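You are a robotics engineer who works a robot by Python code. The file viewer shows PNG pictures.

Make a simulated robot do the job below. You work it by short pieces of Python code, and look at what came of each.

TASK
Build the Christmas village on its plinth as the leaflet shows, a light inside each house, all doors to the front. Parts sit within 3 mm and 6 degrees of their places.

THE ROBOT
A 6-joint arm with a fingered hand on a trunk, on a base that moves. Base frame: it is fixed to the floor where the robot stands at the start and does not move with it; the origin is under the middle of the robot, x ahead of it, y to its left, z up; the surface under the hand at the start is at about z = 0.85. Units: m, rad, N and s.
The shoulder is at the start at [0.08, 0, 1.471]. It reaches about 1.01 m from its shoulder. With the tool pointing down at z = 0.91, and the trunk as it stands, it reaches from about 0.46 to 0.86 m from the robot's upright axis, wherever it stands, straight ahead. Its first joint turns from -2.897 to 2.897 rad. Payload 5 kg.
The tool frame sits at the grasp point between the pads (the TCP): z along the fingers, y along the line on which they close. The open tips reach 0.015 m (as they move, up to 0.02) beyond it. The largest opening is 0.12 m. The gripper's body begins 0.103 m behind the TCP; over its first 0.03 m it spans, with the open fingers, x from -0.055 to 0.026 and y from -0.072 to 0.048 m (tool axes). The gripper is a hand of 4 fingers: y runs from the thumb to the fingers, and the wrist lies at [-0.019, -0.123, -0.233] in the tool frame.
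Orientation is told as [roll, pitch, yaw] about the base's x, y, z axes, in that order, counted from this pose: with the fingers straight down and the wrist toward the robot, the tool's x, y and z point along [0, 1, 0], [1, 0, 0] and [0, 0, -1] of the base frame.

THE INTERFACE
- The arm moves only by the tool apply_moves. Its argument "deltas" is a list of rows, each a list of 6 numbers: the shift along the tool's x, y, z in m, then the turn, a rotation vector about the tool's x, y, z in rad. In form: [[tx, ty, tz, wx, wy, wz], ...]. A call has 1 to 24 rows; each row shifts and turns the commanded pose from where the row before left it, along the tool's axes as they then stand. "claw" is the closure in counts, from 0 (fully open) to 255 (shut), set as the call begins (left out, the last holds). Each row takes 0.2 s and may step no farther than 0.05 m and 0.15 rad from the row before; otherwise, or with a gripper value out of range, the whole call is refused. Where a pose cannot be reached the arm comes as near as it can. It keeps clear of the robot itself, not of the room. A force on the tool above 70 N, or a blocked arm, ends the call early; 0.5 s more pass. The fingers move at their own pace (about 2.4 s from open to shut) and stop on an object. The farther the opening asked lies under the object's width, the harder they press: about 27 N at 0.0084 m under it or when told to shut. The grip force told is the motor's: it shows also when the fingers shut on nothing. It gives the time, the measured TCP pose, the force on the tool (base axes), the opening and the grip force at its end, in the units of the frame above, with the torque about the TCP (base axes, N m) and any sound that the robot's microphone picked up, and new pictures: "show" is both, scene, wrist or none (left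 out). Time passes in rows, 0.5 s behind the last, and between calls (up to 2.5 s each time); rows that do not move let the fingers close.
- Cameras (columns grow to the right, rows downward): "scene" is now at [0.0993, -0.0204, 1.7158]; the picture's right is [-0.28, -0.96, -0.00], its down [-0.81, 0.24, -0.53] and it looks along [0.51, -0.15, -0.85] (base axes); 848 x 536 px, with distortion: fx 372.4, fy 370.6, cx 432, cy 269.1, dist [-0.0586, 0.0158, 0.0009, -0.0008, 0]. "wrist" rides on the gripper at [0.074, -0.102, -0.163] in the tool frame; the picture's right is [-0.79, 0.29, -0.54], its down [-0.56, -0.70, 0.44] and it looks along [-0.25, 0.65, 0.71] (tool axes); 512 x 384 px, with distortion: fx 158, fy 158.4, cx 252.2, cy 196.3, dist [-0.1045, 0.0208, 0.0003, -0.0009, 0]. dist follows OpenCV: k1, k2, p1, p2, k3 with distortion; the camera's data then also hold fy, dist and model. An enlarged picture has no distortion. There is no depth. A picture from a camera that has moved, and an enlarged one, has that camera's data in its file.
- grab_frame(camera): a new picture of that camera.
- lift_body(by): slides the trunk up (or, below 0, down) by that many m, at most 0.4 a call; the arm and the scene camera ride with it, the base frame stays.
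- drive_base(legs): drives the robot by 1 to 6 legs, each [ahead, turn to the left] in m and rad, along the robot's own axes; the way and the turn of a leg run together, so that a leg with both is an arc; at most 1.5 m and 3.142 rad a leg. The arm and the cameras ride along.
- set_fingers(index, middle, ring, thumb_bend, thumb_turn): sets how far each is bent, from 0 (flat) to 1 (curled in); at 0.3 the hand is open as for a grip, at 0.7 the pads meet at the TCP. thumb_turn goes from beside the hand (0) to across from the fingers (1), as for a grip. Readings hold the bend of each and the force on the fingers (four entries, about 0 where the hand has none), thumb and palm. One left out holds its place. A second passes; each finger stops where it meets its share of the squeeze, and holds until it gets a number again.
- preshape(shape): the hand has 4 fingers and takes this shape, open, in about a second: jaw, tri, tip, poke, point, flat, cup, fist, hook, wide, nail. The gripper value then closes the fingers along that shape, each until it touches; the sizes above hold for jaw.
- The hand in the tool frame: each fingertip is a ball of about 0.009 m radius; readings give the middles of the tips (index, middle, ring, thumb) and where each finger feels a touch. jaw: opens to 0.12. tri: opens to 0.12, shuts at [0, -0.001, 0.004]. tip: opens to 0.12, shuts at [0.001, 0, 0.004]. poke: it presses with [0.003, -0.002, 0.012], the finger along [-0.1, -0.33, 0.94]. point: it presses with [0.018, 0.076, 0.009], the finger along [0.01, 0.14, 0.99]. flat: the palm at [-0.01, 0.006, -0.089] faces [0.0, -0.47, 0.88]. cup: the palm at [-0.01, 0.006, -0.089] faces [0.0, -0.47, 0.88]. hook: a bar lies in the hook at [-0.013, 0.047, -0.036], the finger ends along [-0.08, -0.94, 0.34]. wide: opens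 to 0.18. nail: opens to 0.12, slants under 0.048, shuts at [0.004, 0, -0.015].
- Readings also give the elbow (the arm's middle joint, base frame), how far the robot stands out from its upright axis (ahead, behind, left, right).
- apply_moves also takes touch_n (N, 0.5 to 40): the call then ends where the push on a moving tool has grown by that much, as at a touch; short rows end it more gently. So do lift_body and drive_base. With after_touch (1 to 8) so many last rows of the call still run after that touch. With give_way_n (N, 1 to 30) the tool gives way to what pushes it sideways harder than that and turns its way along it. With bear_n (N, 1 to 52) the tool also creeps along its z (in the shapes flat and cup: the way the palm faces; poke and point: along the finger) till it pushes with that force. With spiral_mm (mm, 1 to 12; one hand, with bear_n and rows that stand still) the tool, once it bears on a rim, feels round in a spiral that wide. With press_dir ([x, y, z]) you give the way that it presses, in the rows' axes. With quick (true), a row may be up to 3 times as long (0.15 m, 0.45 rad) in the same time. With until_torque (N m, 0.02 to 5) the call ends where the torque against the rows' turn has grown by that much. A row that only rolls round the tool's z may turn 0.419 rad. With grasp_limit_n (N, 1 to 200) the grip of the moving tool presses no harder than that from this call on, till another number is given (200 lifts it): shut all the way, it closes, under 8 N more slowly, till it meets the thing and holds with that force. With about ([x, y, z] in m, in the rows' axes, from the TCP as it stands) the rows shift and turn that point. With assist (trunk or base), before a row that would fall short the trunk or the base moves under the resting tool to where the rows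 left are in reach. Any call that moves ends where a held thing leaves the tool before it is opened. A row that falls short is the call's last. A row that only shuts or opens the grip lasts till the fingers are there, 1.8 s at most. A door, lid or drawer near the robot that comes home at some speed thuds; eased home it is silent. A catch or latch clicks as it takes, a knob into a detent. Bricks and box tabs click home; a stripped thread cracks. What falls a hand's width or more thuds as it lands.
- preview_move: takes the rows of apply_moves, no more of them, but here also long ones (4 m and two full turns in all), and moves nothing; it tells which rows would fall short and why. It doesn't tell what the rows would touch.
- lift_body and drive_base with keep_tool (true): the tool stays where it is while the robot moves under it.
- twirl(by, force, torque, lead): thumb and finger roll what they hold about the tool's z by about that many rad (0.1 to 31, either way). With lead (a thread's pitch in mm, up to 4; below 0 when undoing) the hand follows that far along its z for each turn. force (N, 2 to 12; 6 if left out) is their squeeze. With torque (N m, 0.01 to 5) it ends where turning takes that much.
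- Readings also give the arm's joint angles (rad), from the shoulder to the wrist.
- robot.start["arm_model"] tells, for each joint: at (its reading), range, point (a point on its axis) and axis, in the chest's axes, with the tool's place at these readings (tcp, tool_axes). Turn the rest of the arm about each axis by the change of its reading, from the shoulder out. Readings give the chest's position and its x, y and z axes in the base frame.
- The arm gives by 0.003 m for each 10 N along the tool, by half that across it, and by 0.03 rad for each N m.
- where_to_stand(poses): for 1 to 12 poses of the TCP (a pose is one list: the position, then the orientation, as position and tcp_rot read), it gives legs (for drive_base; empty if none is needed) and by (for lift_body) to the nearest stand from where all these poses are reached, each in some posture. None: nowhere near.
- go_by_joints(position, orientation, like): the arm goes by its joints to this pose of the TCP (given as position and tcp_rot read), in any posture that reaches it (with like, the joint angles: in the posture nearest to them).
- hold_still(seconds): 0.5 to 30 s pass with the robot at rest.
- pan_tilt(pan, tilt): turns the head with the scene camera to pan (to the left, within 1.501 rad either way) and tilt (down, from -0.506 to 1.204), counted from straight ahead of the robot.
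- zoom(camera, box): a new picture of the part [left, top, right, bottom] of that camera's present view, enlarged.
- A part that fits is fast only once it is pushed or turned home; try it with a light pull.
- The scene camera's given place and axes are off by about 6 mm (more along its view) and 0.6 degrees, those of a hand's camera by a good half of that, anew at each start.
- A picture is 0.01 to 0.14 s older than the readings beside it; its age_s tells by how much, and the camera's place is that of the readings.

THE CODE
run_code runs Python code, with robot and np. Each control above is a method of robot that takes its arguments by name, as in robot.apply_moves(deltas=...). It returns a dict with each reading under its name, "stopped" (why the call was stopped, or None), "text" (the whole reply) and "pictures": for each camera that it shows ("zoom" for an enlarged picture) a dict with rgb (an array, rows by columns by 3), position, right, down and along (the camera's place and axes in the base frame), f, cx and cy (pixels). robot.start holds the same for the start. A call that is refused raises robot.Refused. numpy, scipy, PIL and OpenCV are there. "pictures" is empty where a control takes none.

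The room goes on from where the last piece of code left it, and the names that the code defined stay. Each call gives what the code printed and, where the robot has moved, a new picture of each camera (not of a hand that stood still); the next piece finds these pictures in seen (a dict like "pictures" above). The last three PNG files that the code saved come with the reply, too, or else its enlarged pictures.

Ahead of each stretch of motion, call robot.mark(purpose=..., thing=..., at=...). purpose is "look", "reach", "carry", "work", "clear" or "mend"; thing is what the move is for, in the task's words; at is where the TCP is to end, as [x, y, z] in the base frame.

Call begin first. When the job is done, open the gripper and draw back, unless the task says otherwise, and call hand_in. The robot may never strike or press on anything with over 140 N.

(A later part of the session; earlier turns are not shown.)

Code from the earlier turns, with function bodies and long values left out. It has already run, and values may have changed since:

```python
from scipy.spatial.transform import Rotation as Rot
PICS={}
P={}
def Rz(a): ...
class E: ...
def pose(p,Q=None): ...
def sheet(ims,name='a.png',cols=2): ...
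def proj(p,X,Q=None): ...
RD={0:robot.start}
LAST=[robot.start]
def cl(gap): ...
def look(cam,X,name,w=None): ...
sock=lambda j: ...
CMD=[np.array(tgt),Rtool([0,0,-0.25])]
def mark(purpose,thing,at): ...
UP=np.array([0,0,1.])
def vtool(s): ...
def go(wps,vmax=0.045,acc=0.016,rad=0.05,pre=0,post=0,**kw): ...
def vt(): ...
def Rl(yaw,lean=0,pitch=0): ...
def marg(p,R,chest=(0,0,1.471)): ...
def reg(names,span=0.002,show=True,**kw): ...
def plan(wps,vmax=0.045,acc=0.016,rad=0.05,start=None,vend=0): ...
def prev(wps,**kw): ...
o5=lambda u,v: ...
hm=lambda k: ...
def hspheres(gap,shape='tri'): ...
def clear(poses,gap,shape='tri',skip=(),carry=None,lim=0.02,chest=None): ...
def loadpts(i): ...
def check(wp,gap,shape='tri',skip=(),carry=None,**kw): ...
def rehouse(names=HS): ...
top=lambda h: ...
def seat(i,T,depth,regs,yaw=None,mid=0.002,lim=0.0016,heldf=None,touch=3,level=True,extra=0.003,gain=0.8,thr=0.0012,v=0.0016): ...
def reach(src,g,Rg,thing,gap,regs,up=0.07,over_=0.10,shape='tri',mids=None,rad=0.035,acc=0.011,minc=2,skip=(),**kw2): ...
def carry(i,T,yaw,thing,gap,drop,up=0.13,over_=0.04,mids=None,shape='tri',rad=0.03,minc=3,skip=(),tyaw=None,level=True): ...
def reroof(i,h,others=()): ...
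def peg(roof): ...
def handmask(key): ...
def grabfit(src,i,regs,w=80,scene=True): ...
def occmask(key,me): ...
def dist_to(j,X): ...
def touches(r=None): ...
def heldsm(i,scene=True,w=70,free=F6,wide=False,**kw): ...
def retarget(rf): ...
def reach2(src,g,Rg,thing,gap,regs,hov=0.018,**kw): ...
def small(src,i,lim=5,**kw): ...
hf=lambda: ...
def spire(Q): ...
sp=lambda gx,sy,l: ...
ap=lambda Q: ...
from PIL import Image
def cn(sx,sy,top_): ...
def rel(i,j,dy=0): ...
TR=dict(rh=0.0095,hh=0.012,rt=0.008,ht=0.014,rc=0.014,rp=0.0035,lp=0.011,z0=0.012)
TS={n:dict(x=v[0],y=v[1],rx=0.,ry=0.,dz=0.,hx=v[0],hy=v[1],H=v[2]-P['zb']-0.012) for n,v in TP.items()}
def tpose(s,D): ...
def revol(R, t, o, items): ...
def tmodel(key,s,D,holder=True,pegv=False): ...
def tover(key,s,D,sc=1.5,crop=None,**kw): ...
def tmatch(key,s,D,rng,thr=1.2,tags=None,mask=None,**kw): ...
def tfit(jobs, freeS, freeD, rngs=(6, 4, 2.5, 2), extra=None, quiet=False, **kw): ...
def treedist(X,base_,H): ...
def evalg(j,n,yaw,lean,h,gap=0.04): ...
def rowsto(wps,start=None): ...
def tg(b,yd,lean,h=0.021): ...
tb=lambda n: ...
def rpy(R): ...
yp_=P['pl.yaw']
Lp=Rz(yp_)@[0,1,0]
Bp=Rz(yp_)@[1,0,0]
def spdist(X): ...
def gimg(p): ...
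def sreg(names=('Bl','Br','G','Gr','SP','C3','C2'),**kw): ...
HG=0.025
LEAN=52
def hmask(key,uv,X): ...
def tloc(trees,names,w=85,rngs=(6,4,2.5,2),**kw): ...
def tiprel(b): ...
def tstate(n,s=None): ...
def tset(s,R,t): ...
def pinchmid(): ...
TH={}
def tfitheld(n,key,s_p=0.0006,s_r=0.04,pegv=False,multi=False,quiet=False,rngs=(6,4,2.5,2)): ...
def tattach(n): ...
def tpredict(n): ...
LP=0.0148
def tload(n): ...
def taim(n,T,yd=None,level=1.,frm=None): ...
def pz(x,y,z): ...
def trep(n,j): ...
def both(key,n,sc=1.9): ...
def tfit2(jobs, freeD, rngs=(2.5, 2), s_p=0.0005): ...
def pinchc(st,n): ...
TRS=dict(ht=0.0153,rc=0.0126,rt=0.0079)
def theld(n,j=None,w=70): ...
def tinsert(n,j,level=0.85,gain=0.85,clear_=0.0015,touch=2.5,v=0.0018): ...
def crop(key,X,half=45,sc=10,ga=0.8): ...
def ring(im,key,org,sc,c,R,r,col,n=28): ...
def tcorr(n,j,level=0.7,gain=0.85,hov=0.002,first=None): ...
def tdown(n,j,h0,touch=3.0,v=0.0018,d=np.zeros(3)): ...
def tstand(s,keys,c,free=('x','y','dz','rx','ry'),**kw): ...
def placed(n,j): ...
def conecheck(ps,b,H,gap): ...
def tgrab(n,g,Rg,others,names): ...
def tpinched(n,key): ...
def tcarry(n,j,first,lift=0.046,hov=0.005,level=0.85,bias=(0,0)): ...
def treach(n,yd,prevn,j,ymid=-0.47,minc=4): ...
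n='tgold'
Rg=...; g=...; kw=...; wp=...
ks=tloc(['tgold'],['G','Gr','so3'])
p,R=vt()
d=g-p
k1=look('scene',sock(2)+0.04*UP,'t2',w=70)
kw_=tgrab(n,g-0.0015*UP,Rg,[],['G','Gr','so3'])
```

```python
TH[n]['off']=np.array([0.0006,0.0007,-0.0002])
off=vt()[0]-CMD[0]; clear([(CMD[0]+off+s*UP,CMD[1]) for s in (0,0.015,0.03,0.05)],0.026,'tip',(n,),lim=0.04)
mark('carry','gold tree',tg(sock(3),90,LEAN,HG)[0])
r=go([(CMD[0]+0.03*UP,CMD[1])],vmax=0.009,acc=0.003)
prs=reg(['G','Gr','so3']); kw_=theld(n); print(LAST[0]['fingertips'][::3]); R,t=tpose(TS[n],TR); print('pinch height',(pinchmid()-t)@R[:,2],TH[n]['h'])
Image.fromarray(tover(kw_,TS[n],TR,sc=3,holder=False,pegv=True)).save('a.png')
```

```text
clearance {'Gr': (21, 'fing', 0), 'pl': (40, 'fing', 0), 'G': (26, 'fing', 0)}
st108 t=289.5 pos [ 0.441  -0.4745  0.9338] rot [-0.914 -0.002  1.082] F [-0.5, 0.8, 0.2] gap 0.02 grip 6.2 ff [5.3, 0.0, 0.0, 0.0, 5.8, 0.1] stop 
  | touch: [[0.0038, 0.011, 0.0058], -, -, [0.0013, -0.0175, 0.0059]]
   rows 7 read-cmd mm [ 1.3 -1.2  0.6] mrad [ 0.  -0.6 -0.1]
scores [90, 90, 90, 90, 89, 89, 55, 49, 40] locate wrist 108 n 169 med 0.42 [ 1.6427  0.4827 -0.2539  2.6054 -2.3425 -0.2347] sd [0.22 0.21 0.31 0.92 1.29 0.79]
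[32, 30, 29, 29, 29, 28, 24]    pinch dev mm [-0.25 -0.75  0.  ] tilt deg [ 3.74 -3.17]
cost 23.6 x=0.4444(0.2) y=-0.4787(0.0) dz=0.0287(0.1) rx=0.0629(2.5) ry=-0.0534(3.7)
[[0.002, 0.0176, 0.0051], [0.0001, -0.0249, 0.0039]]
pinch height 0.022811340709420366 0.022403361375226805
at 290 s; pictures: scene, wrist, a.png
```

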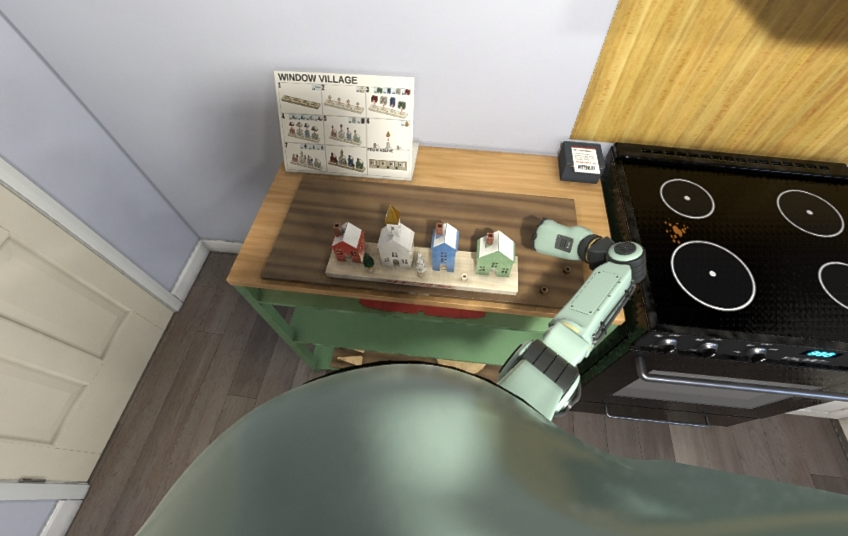

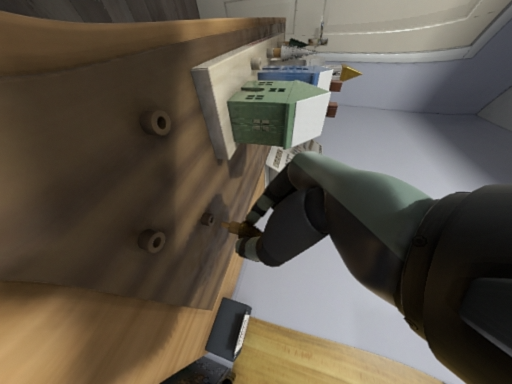

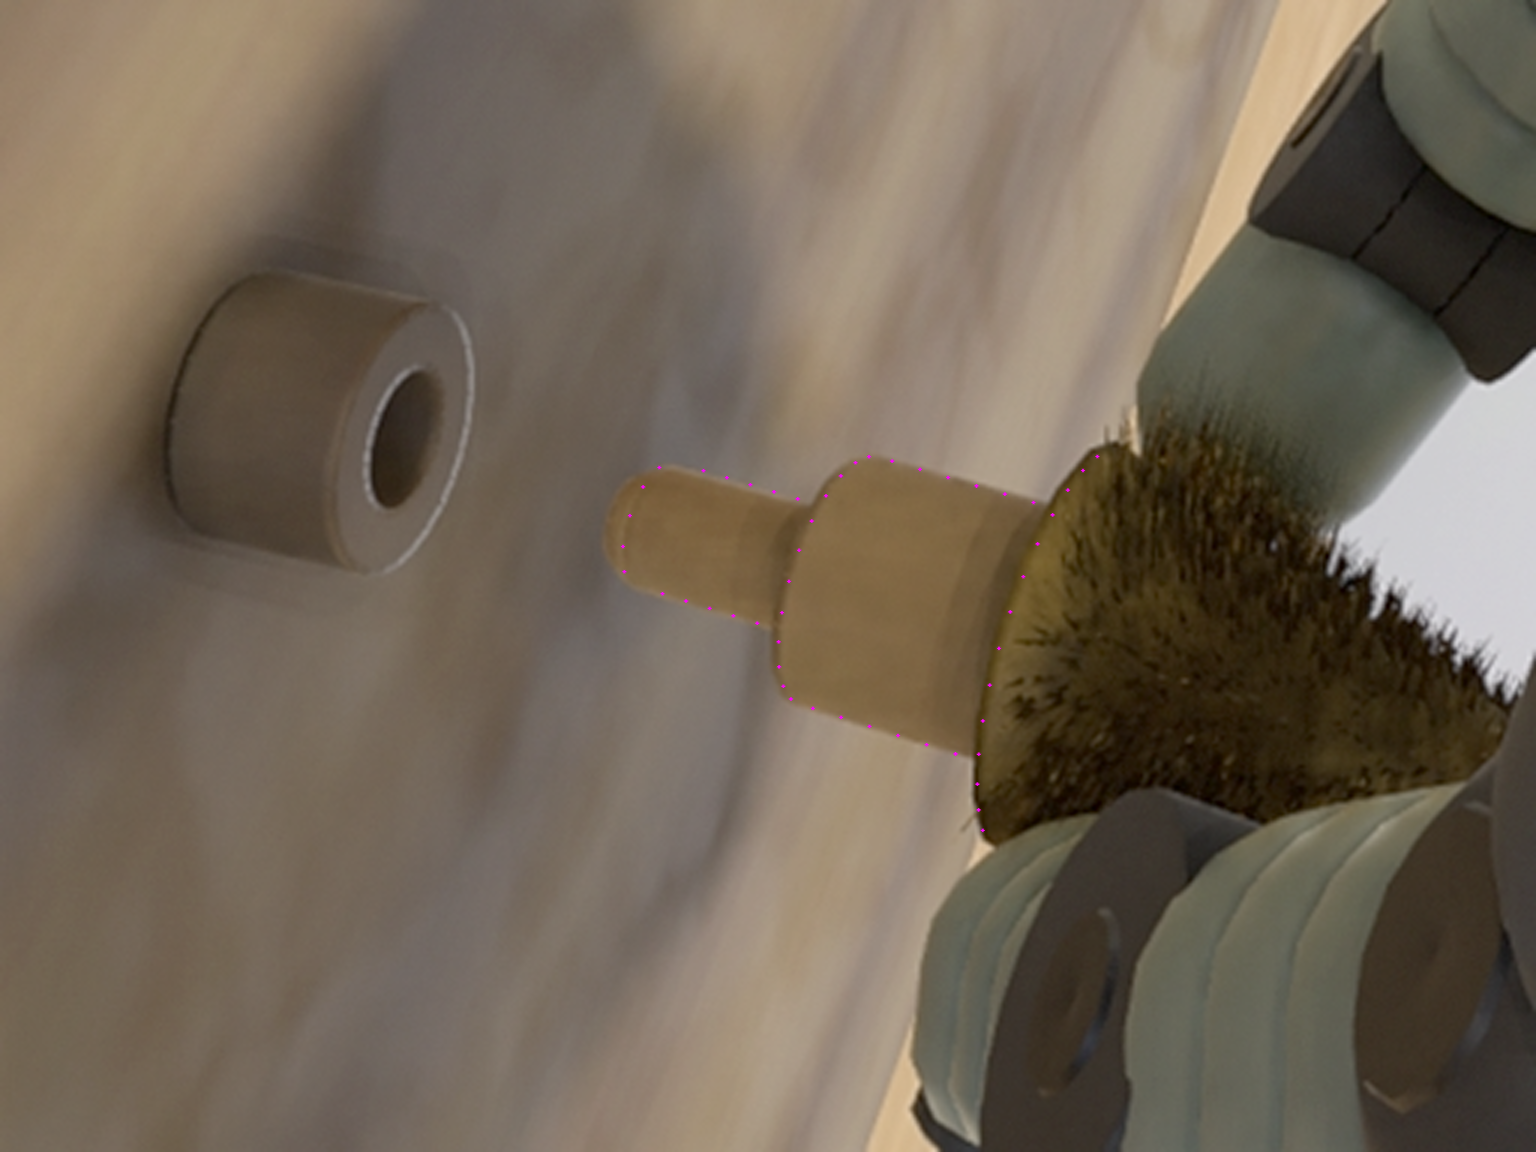

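```python
off=vt()[0]-CMD[0]; p,R=taim(n,sock(3)+0.005*UP,yd=90,level=0.85)
wp=[(pz(-0.092,-0.525,0.958)-off,R),(pz(-0.088,P['k3']-0.035,p[2]+off[2]+0.012)-off,R),(p+0.008*UP,R),(p,R)]; kw=dict(vmax=0.045,acc=0.008,rad=0.025)
rows,ps=plan(wp,start=tuple(CMD),**kw); ok=prev(wp,**kw)
c=clear([(q+off,S) for q,S in [tuple(CMD)]+ps],0.026,'tip',(n,),tload(n),lim=0.03)
assert ok and all(v[0]>=5 for v in c.values())
r=go(wp,**kw)
RG3=['so3','Bl','G','Br']
prs=reg(RG3); kw_=theld(n,3); print(LAST[0]['fingertips'][::3])
Image.fromarray(both(kw_,n,3)).save('a.png')
```

```text
15 every row is in reach
clearance {'Bl': (7, 'fing', 15), 'Gr': (8, 'thumb', 14), 'pl': (18, 'load', 15), 'Br': (24, 'ring', 15), 'G': (9, 'thumb', 15)}
st109 t=292.9 pos [ 0.3996 -0.2268  0.9433] rot [-0.894  0.069  1.17 ] F [-0.4, -0.2, 0.0] gap 0.0223 grip 5.5 ff [5.3, 0.1, 0.1, 0.1, 5.9, 0.1] stop 
  | touch: [[0.0038, 0.0115, 0.0063], -, -, [0.0014, -0.0169, 0.0055]]
   rows 15 read-cmd mm [ 4.5 -2.4 -1.6] mrad [-0.3  4.9 -0.4]
scores [44, 44, 42, 40, 39, 32, 30, 29, 22] locate wrist 109 n 77 med 0.38 [-0.036  -0.0961  0.4868  0.0146  0.6055 -0.2108] sd [0.48 0.54 0.23 2.2  1.92 1.78]
[34, 32, 31, 31, 25, 24, 22]    pinch dev mm [ 0.03 -0.42 -0.63] tilt deg [-2.07 -1.3 ]
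cost 21.3 x=0.4014(0.2) y=-0.2318(0.0) dz=0.0396(0.1) rx=-0.0362(2.2) ry=-0.0224(3.5)
tgold peg tip - socket (back,left,up) mm [ 2.81 -0.58  4.12] top leans (back,left) deg [-1.99  1.41]
[[0.002, 0.0176, 0.0051], [-0.0001, -0.0238, 0.0034]]
at 293 s; pictures: scene, wrist, a.png
```

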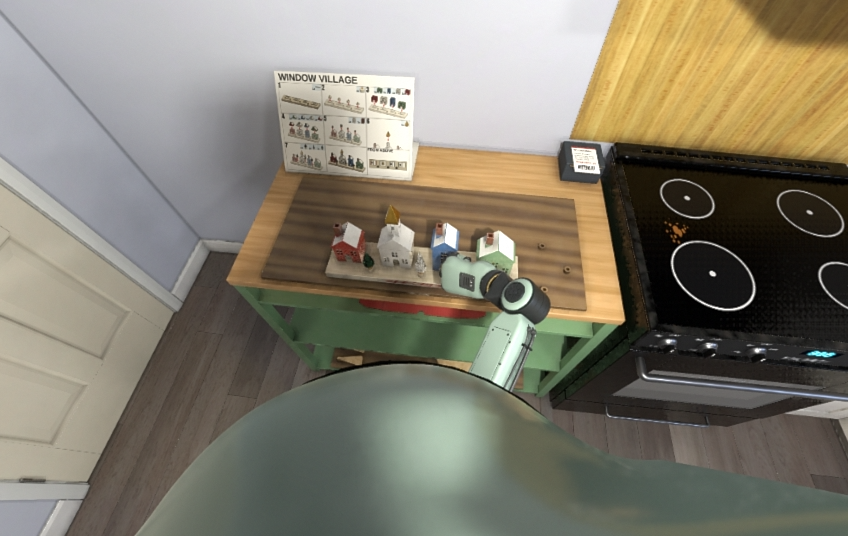

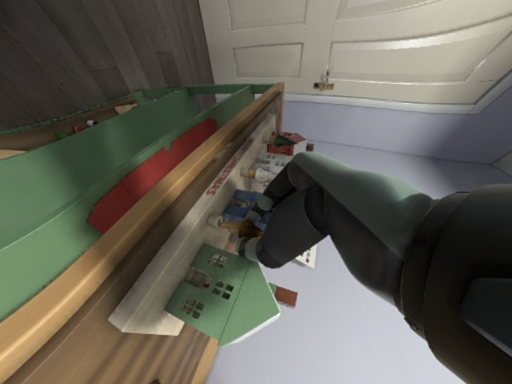

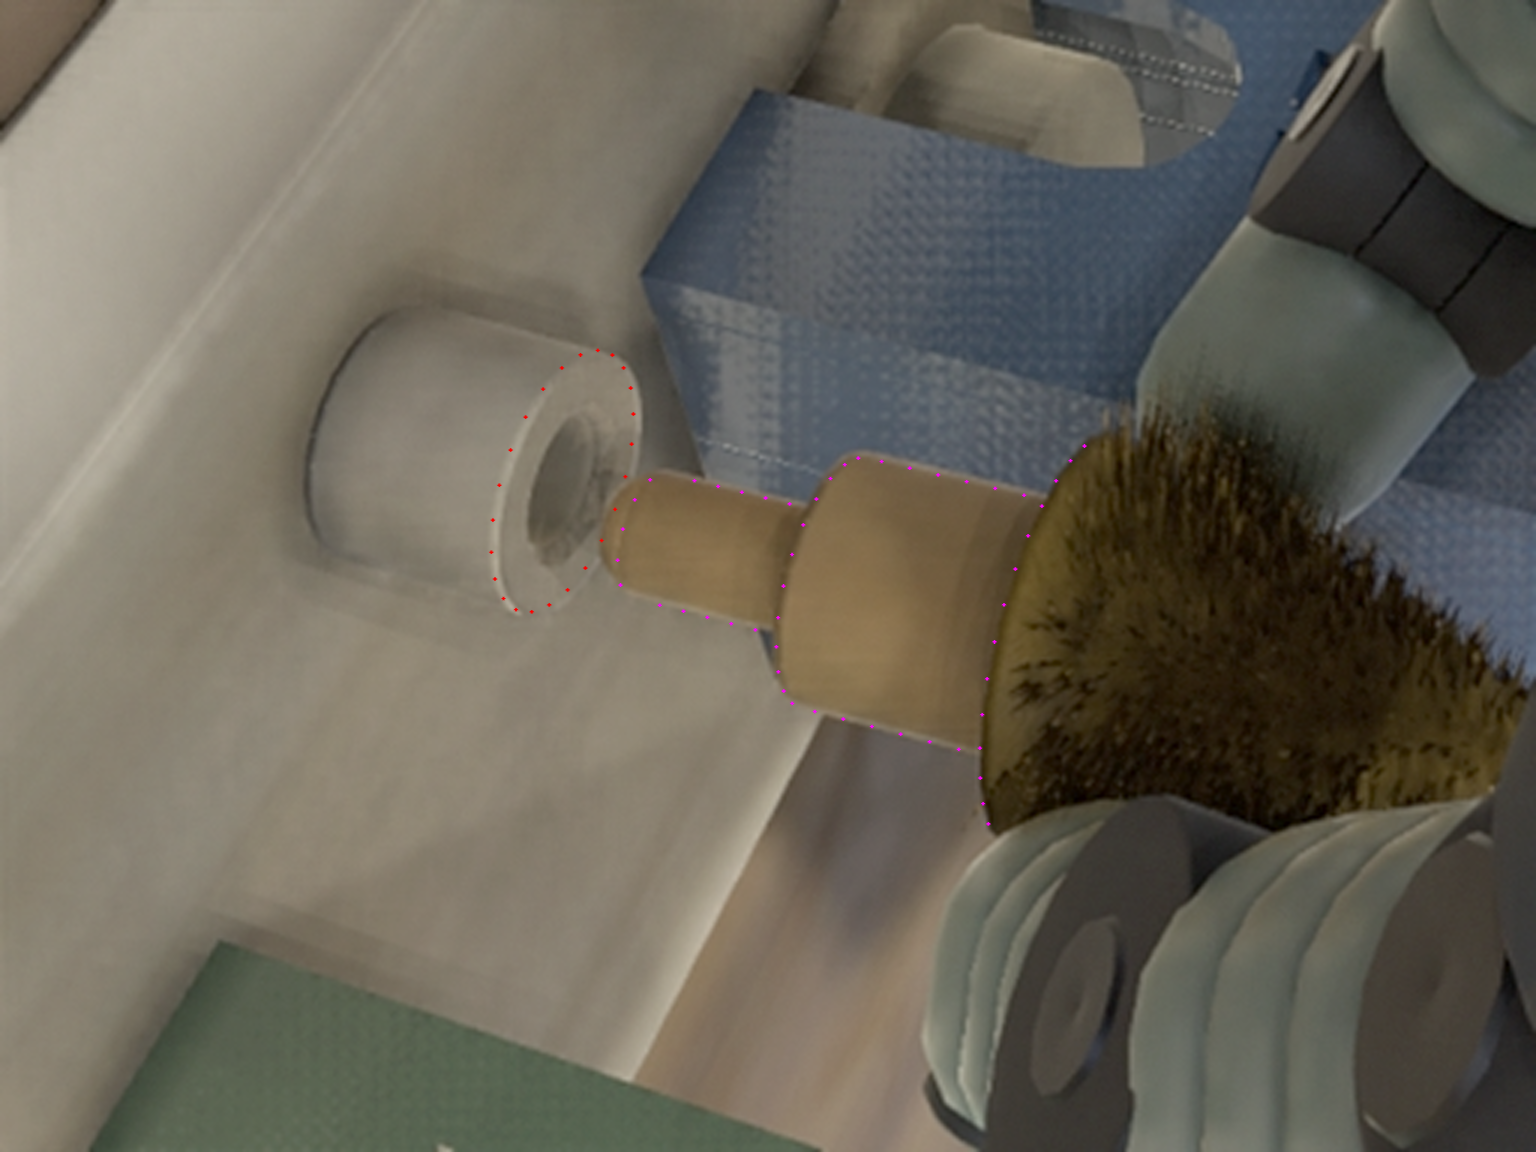

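```python
r=tcorr(n,3,level=0.5,gain=0.8,hov=0.0026)
prs=reg(RG3); kw_=theld(n); e=trep(n,3); print(LAST[0]['fingertips'][::3]); im0=both(kw_,n)
if np.hypot(*e[:2])<0.0014:
    r=tdown(n,3,e[2],d=-0.5*e*[1,1,0])
    prs=reg(RG3); tpredict(n); trep(n,3); kw_=look('wrist',sock(3)+0.006*UP,n,w=70)
sheet([im0,both(kw_,n)],'a.png',2)
```

```text
st110 t=294.1 pos [ 0.3972 -0.2258  0.9416] rot [-0.886  0.048  1.17 ] F [-0.1, -0.7, -0.1] gap 0.0223 grip 5.5 ff [5.4, 0.0, 0.0, 0.0, 5.8, 0.0] stop 
  | touch: [[0.0038, 0.0115, 0.0057], -, -, [0.0008, -0.0166, 0.0054]]
   rows 4 read-cmd mm [ 3.5 -2.  -2. ] mrad [ 4.1 -7.2 -0.9]
scores [47, 47, 46, 34, 34, 26, 26, 22, 18] locate wrist 110 n 75 med 0.31 [ 0.9493 -0.195   0.0167  0.2042  1.4536  0.6113] sd [0.48 0.52 0.23 2.13 1.91 1.78]
[36, 35, 34, 34, 33, 33, 21]    pinch dev mm [ 0.15 -0.3  -0.53] tilt deg [-0.92 -2.42]
cost 14.7 x=0.3996(0.2) y=-0.2304(0.0) dz=0.0389(0.1) rx=-0.0170(2.4) ry=-0.0413(3.8)
tgold peg tip - socket (back,left,up) mm [0.81 0.33 3.38] top leans (back,left) deg [-2.56 -0.02]
[[0.002, 0.0176, 0.0051], [-0.0001, -0.0238, 0.0034]]
st111 t=295.8 pos [ 0.3968 -0.2248  0.939 ] rot [-0.884  0.053  1.169] F [0.1, -0.8, 1.5] gap 0.0205 grip 5.9 ff [5.2, 0.0, 0.1, 0.1, 5.9, 0.1] stop stopped in row 6: the force on the tool changed by as much as was asked
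  | touch: [[0.0047, 0.0105, 0.0055], -, -, [0.0008, -0.0175, 0.0053]]
   rows 13 read-cmd mm [ 3.5 -1.   0. ] mrad [ 0.2 -3.4 -2. ]
scores [48, 48, 44, 35, 34, 34, 33, 33, 21] locate wrist 111 n 77 med 0.28 [ 0.1859  0.1635 -0.9315 -0.1651 -0.2389  0.203 ] sd [0.49 0.52 0.23 2.18 1.96 1.77]
tgold peg tip - socket (back,left,up) mm [-0.12  0.77  0.21] top leans (back,left) deg [-2.51  0.  ]
at 296 s; pictures: scene, wrist, a.png
```

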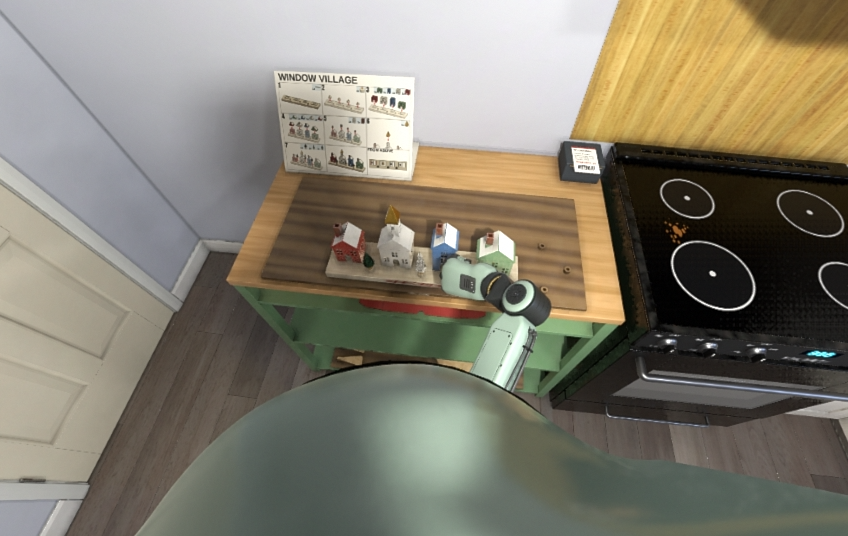

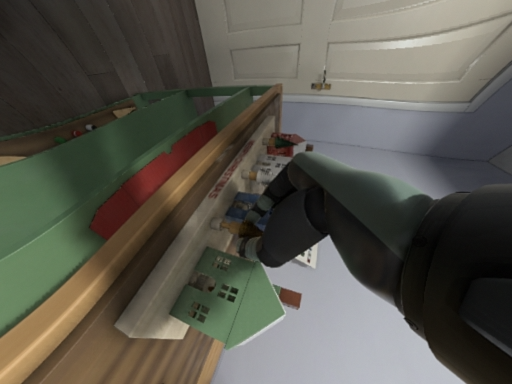

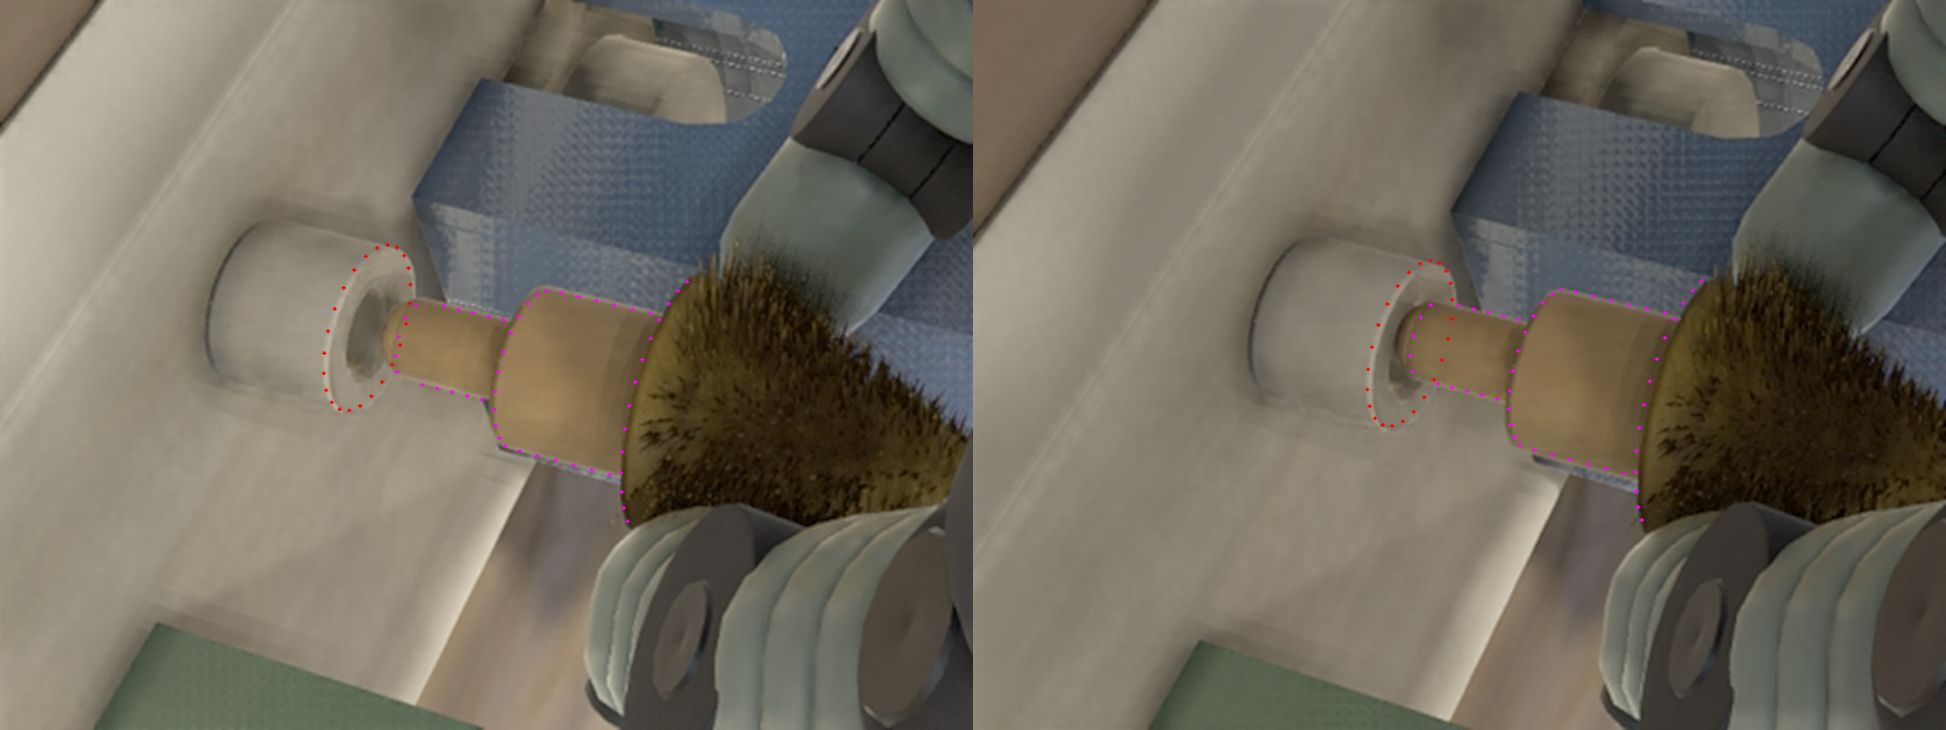

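```python
kw_=theld(n,3); print(LAST[0]['fingertips'][::3],LAST[0]['contact_force'],LAST[0]['torque'])
ims=[]
for key,s in (('w110_tgold',None),(kw_,TS[n])):
    im,org=crop(key,sock(3)+0.002*UP,48,10); ring(im,key,org,10,sock(3)+0.0004*UP,np.eye(3),0.0053,(255,0,0))
    if s: R,t=tpose(s,TR); ring(im,key,org,10,t-LP*R[:,2],R,0.0024,(255,0,255),16); ring(im,key,org,10,t-TR['lp']*R[:,2],R,0.004,(0,0,255))
    ims.append(im)
sheet(ims,'a.png',2)
```

```text
[38, 38, 33, 33, 33, 27, 25]    pinch dev mm [-0.89  0.18 -0.18] tilt deg [-0.4  -1.53]
cost 12.0 x=0.3983(0.2) y=-0.2296(0.0) dz=0.0361(0.1) rx=-0.0069(2.4) ry=-0.0223(3.5)
tgold peg tip - socket (back,left,up) mm [-1.02  0.67  0.62] top leans (back,left) deg [-1.33 -0.13]
[[0.0011, 0.0164, 0.005], [-0.0001, -0.0238, 0.0034]] [0.1, -0.8, 1.5] [-0.04, -0.03, 0.02]
at 296 s; pictures: a.png
```

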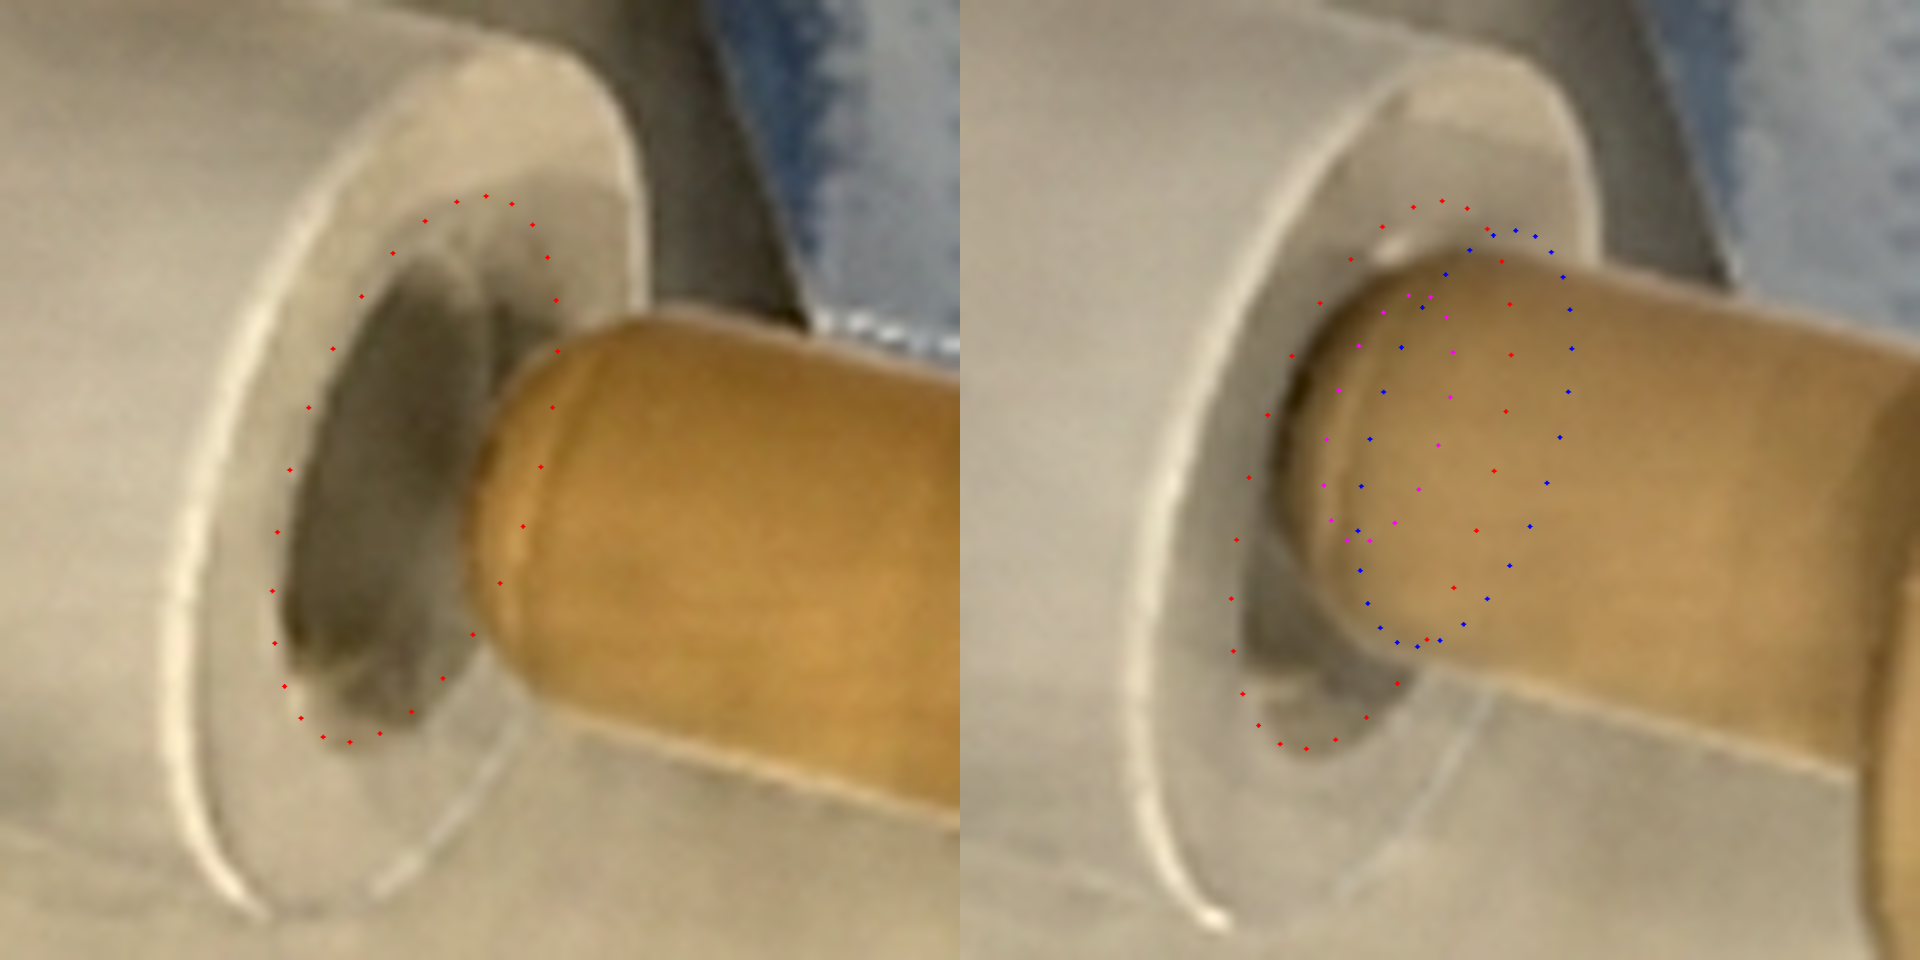

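```python
mark('work','gold tree',tg(sock(3),90,LEAN,0.0228)[0])
d=0.0022*Bp+0.0001*Lp
r=go([(CMD[0]+d+0.0007*UP,CMD[1]),(CMD[0]+d-(LP+0.0025)*UP,CMD[1])],vmax=0.0016,acc=0.002,rad=0.0004,touch_n=3.0)
prs=reg(RG3); tpredict(n); trep(n,3); kw_=look('wrist',sock(3)+0.006*UP,n,w=70); print(LAST[0]['fingertips'][::3])
Image.fromarray(both(kw_,n,3)).save('a.png')
```

```text
st112 t=297.2 pos [ 0.398  -0.2255  0.9387] rot [-0.884  0.053  1.169] F [0.6, -1.7, 2.0] gap 0.0205 grip 5.5 ff [5.2, 0.0, 0.0, 0.0, 6.9, 0.0] stop stopped in row 5: the force on the tool changed by as much as was asked
  | touch: [[0.0044, 0.0113, 0.006], -, -, [0.0006, -0.0167, 0.0046]]
   rows 14 read-cmd mm [ 2.6 -0.9  0. ] mrad [ 0.2 -3.4 -2. ]
scores [41, 35, 34, 34, 24, 24, 18, 16, 14] locate wrist 112 n 76 med 0.39 [ 1.4371 -0.0617 -0.0381  0.5246  1.9582 -2.2129] sd [0.49 0.53 0.23 2.19 1.96 1.83]
tgold peg tip - socket (back,left,up) mm [0.09 1.08 0.42] top leans (back,left) deg [-1.51 -0.06]
[[0.0011, 0.0164, 0.005], [-0.0001, -0.0238, 0.0034]]
at 297 s; pictures: scene, wrist, a.png
```

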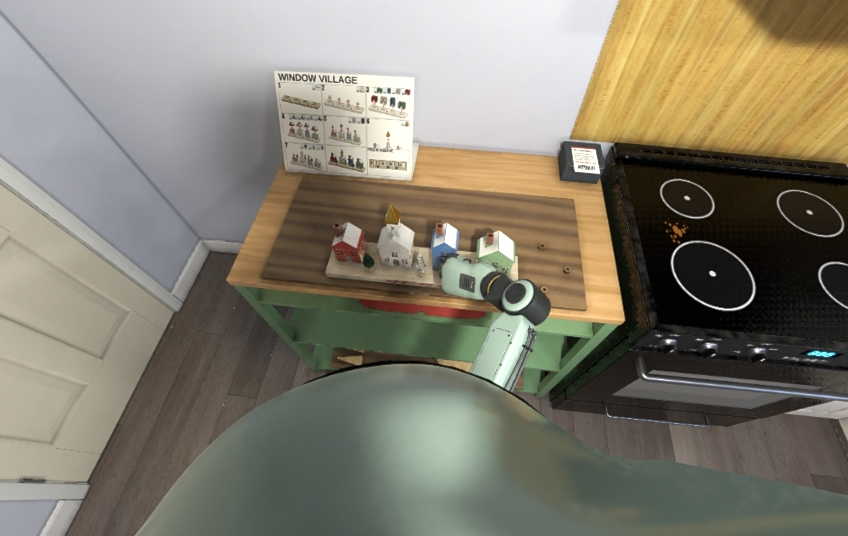

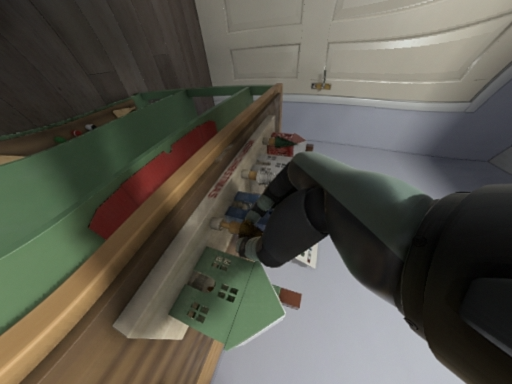

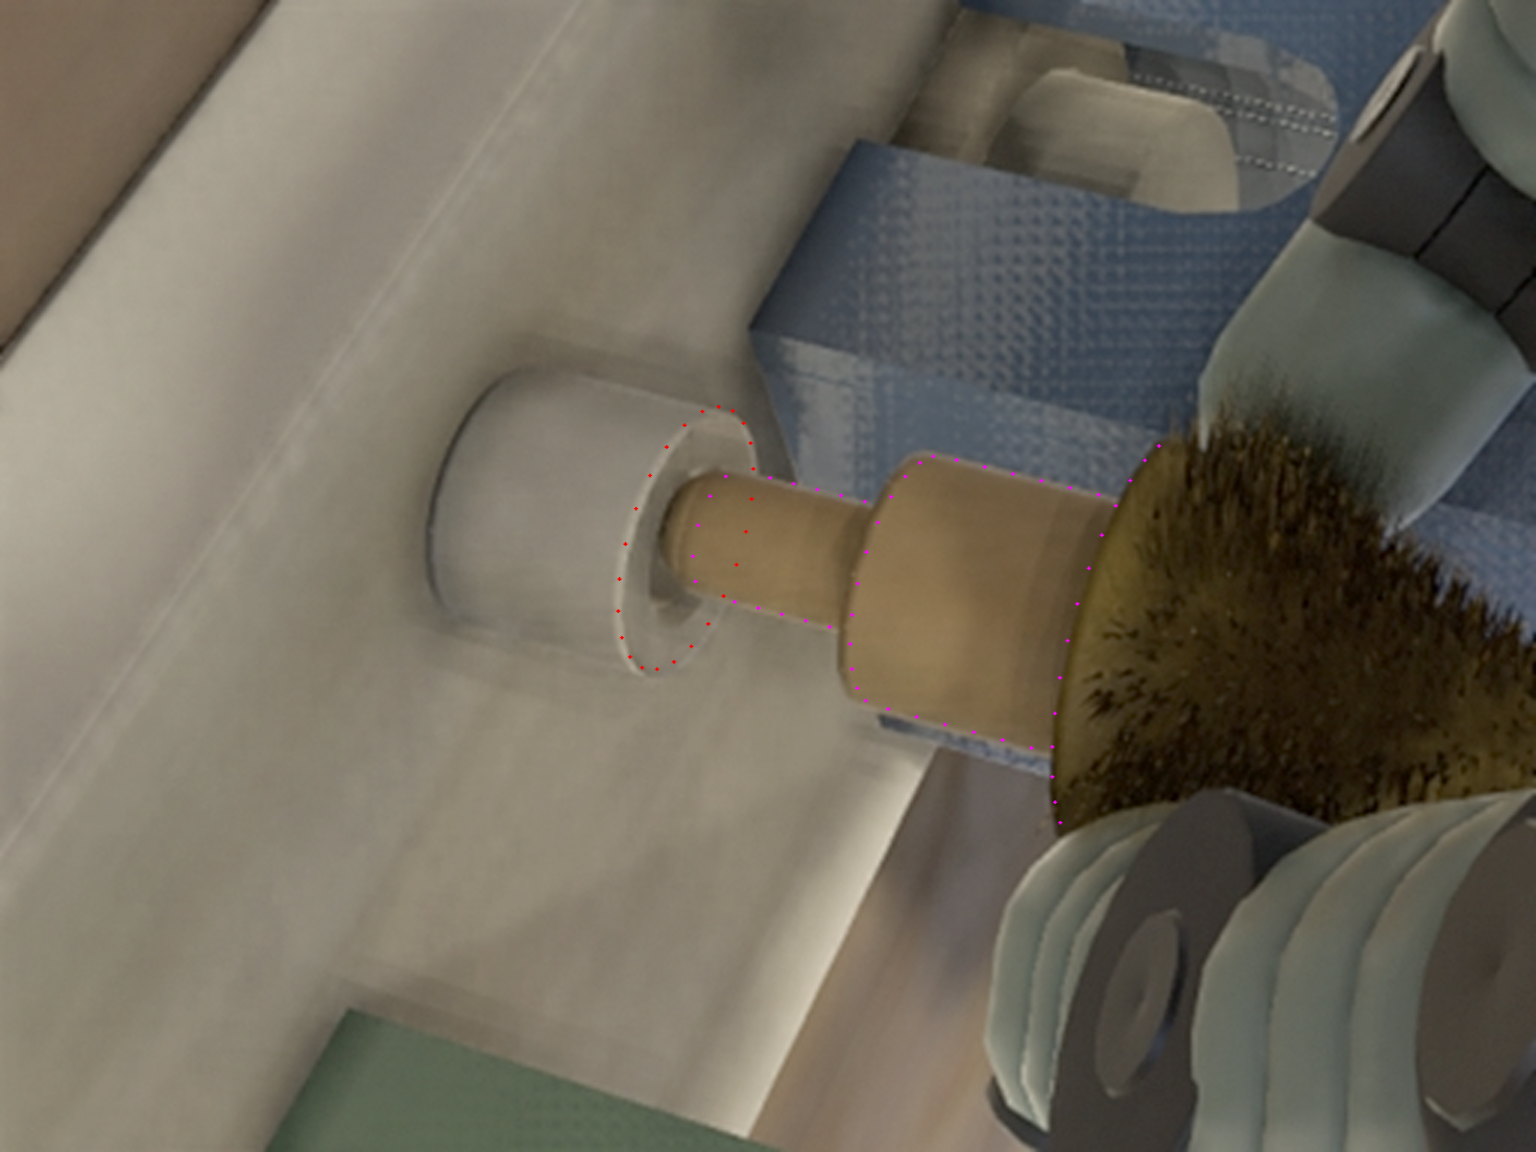

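```python
ims=[]
for key in ('w111_tgold',kw_):
    im,org=crop(key,sock(3)+0.002*UP,48,10,ga=0.7); ring(im,key,org,10,sock(3)+0.0004*UP,np.eye(3),0.0053,(255,0,0)); ring(im,key,org,10,sock(3),np.eye(3),0.0085,(255,0,0),40)
    ims.append(im)
sheet(ims,'a.png',2)
o,Rc=pose(PICS[kw_]); v=sock(3)-o; print((v/np.linalg.norm(v))@Rz(yp_))
c0=proj(PICS[kw_],sock(3))[0]
for nm_,dv in (('back',Bp),('left',Lp),('up',UP)): print(nm_,np.round((proj(PICS[kw_],sock(3)+0.001*dv)[0]-c0)*10,1))
print((c0-org+.5)*10-.5)
```

```text
[ 0.7963  0.4355 -0.4199]
back [11.2 29.7]
left [ 24.1 -42.2]
up [46.4 12.7]
[393.0284 461.4874]
at 297 s; pictures: a.png
```

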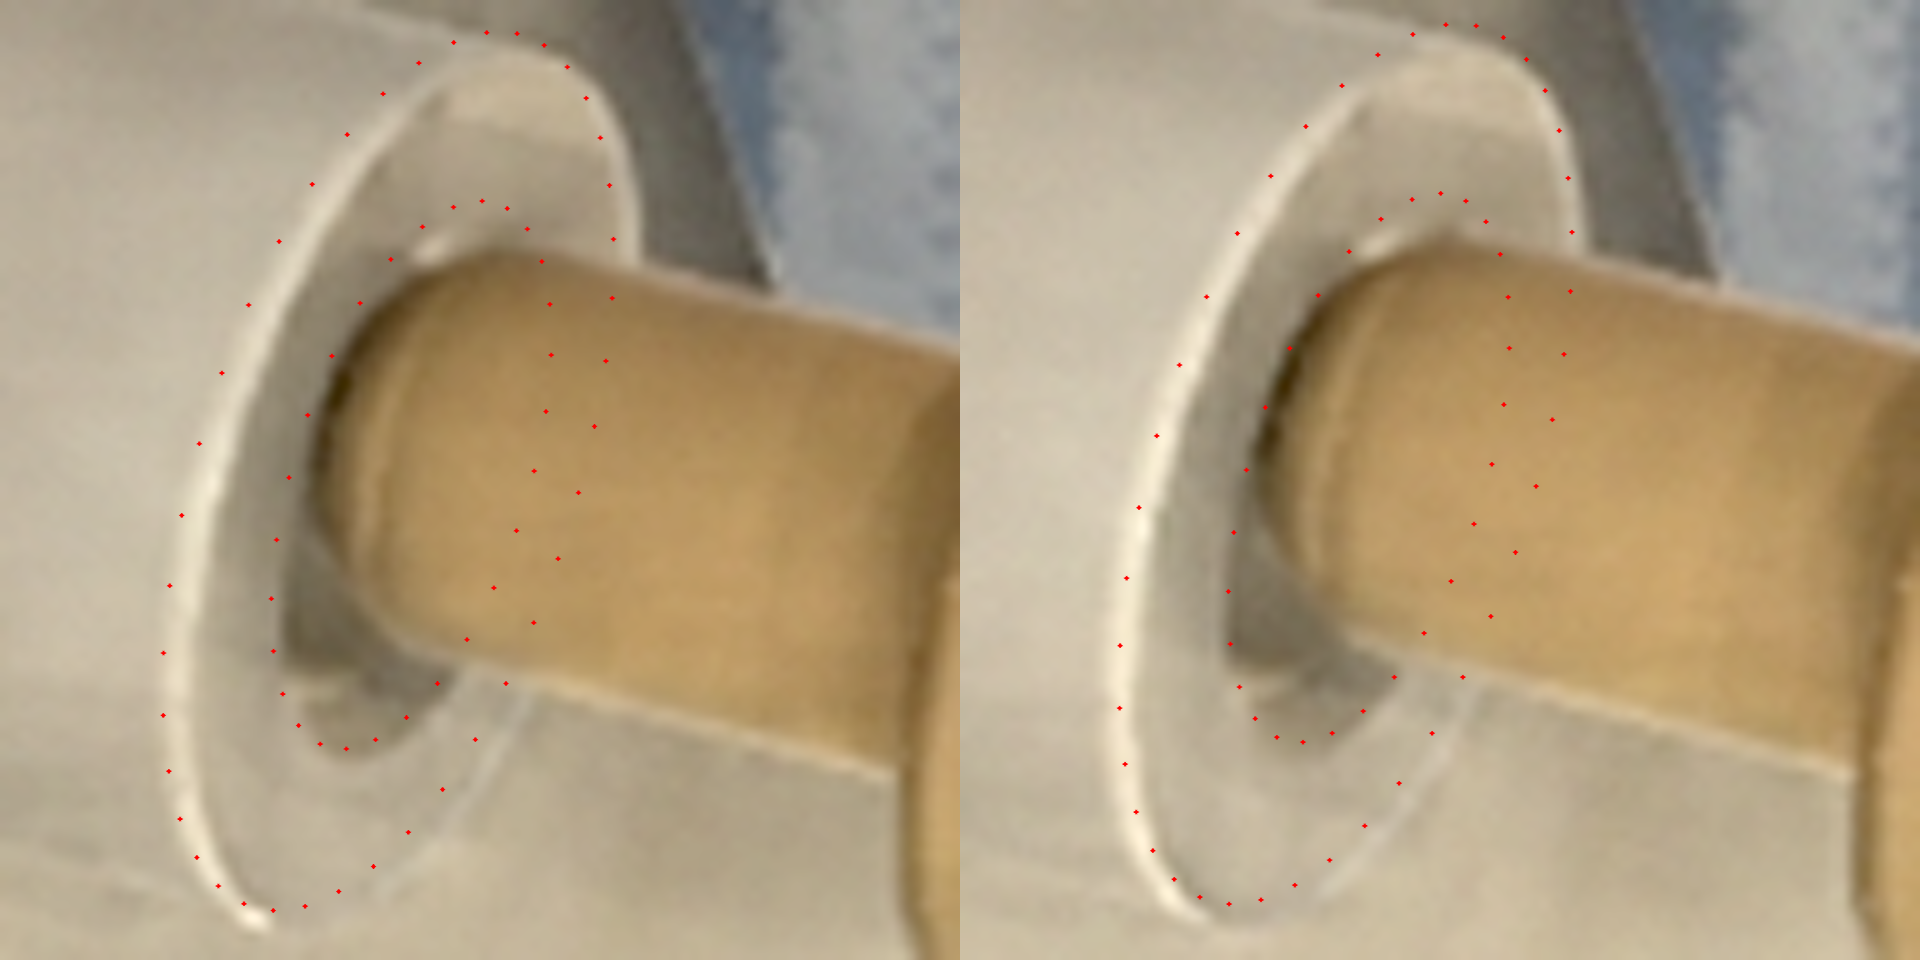

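```python
kw_=theld(n,3)
ks_=look('scene',sock(3)+0.04*UP,'t3',w=60)
Image.fromarray(tover(ks_,TS[n],TR,sc=2,holder=False,pegv=True)).save('a.png')
for st in (107,108,109,110,111,112): print(st,np.round((vtool(st)[0]-sock(3))@Rz(yp_)*1000,2),np.round((np.array(RD[st]['position'])-sock(3))@Rz(yp_)*1000,2),RD[st]['torque'])
```

```text
[38, 38, 37, 37, 35, 33, 22]    pinch dev mm [-0.81  0.29 -0.38] tilt deg [-0.46 -0.15]
cost 15.1 x=0.3989(0.2) y=-0.2294(0.0) dz=0.0358(0.1) rx=-0.0074(2.3) ry=0.0008(3.8)
tgold peg tip - socket (back,left,up) mm [-0.85  0.86  0.25] top leans (back,left) deg [-0.12  0.41]
107 [ 136.33 -206.57    4.55] [ 134.85 -207.05    4.41] [0.03, -0.01, 0.02]
108 [ 135.2  -208.86   34.31] [ 133.34 -208.34   35.11] [0.0, 0.0, -0.03]
109 [-0.86  3.37 45.48] [-1.27  3.67 44.61] [0.0, -0.04, -0.01]
110 [-3.18  3.13 44.69] [-3.87  3.66 42.91] [0.01, 0.0, -0.03]
111 [-4.07  3.59 41.52] [-4.63  4.42 40.31] [-0.04, -0.03, 0.02]
112 [-3.09  4.05 41.31] [-3.25  4.25 40.01] [-0.01, -0.01, -0.04]
at 297 s; pictures: a.png
```

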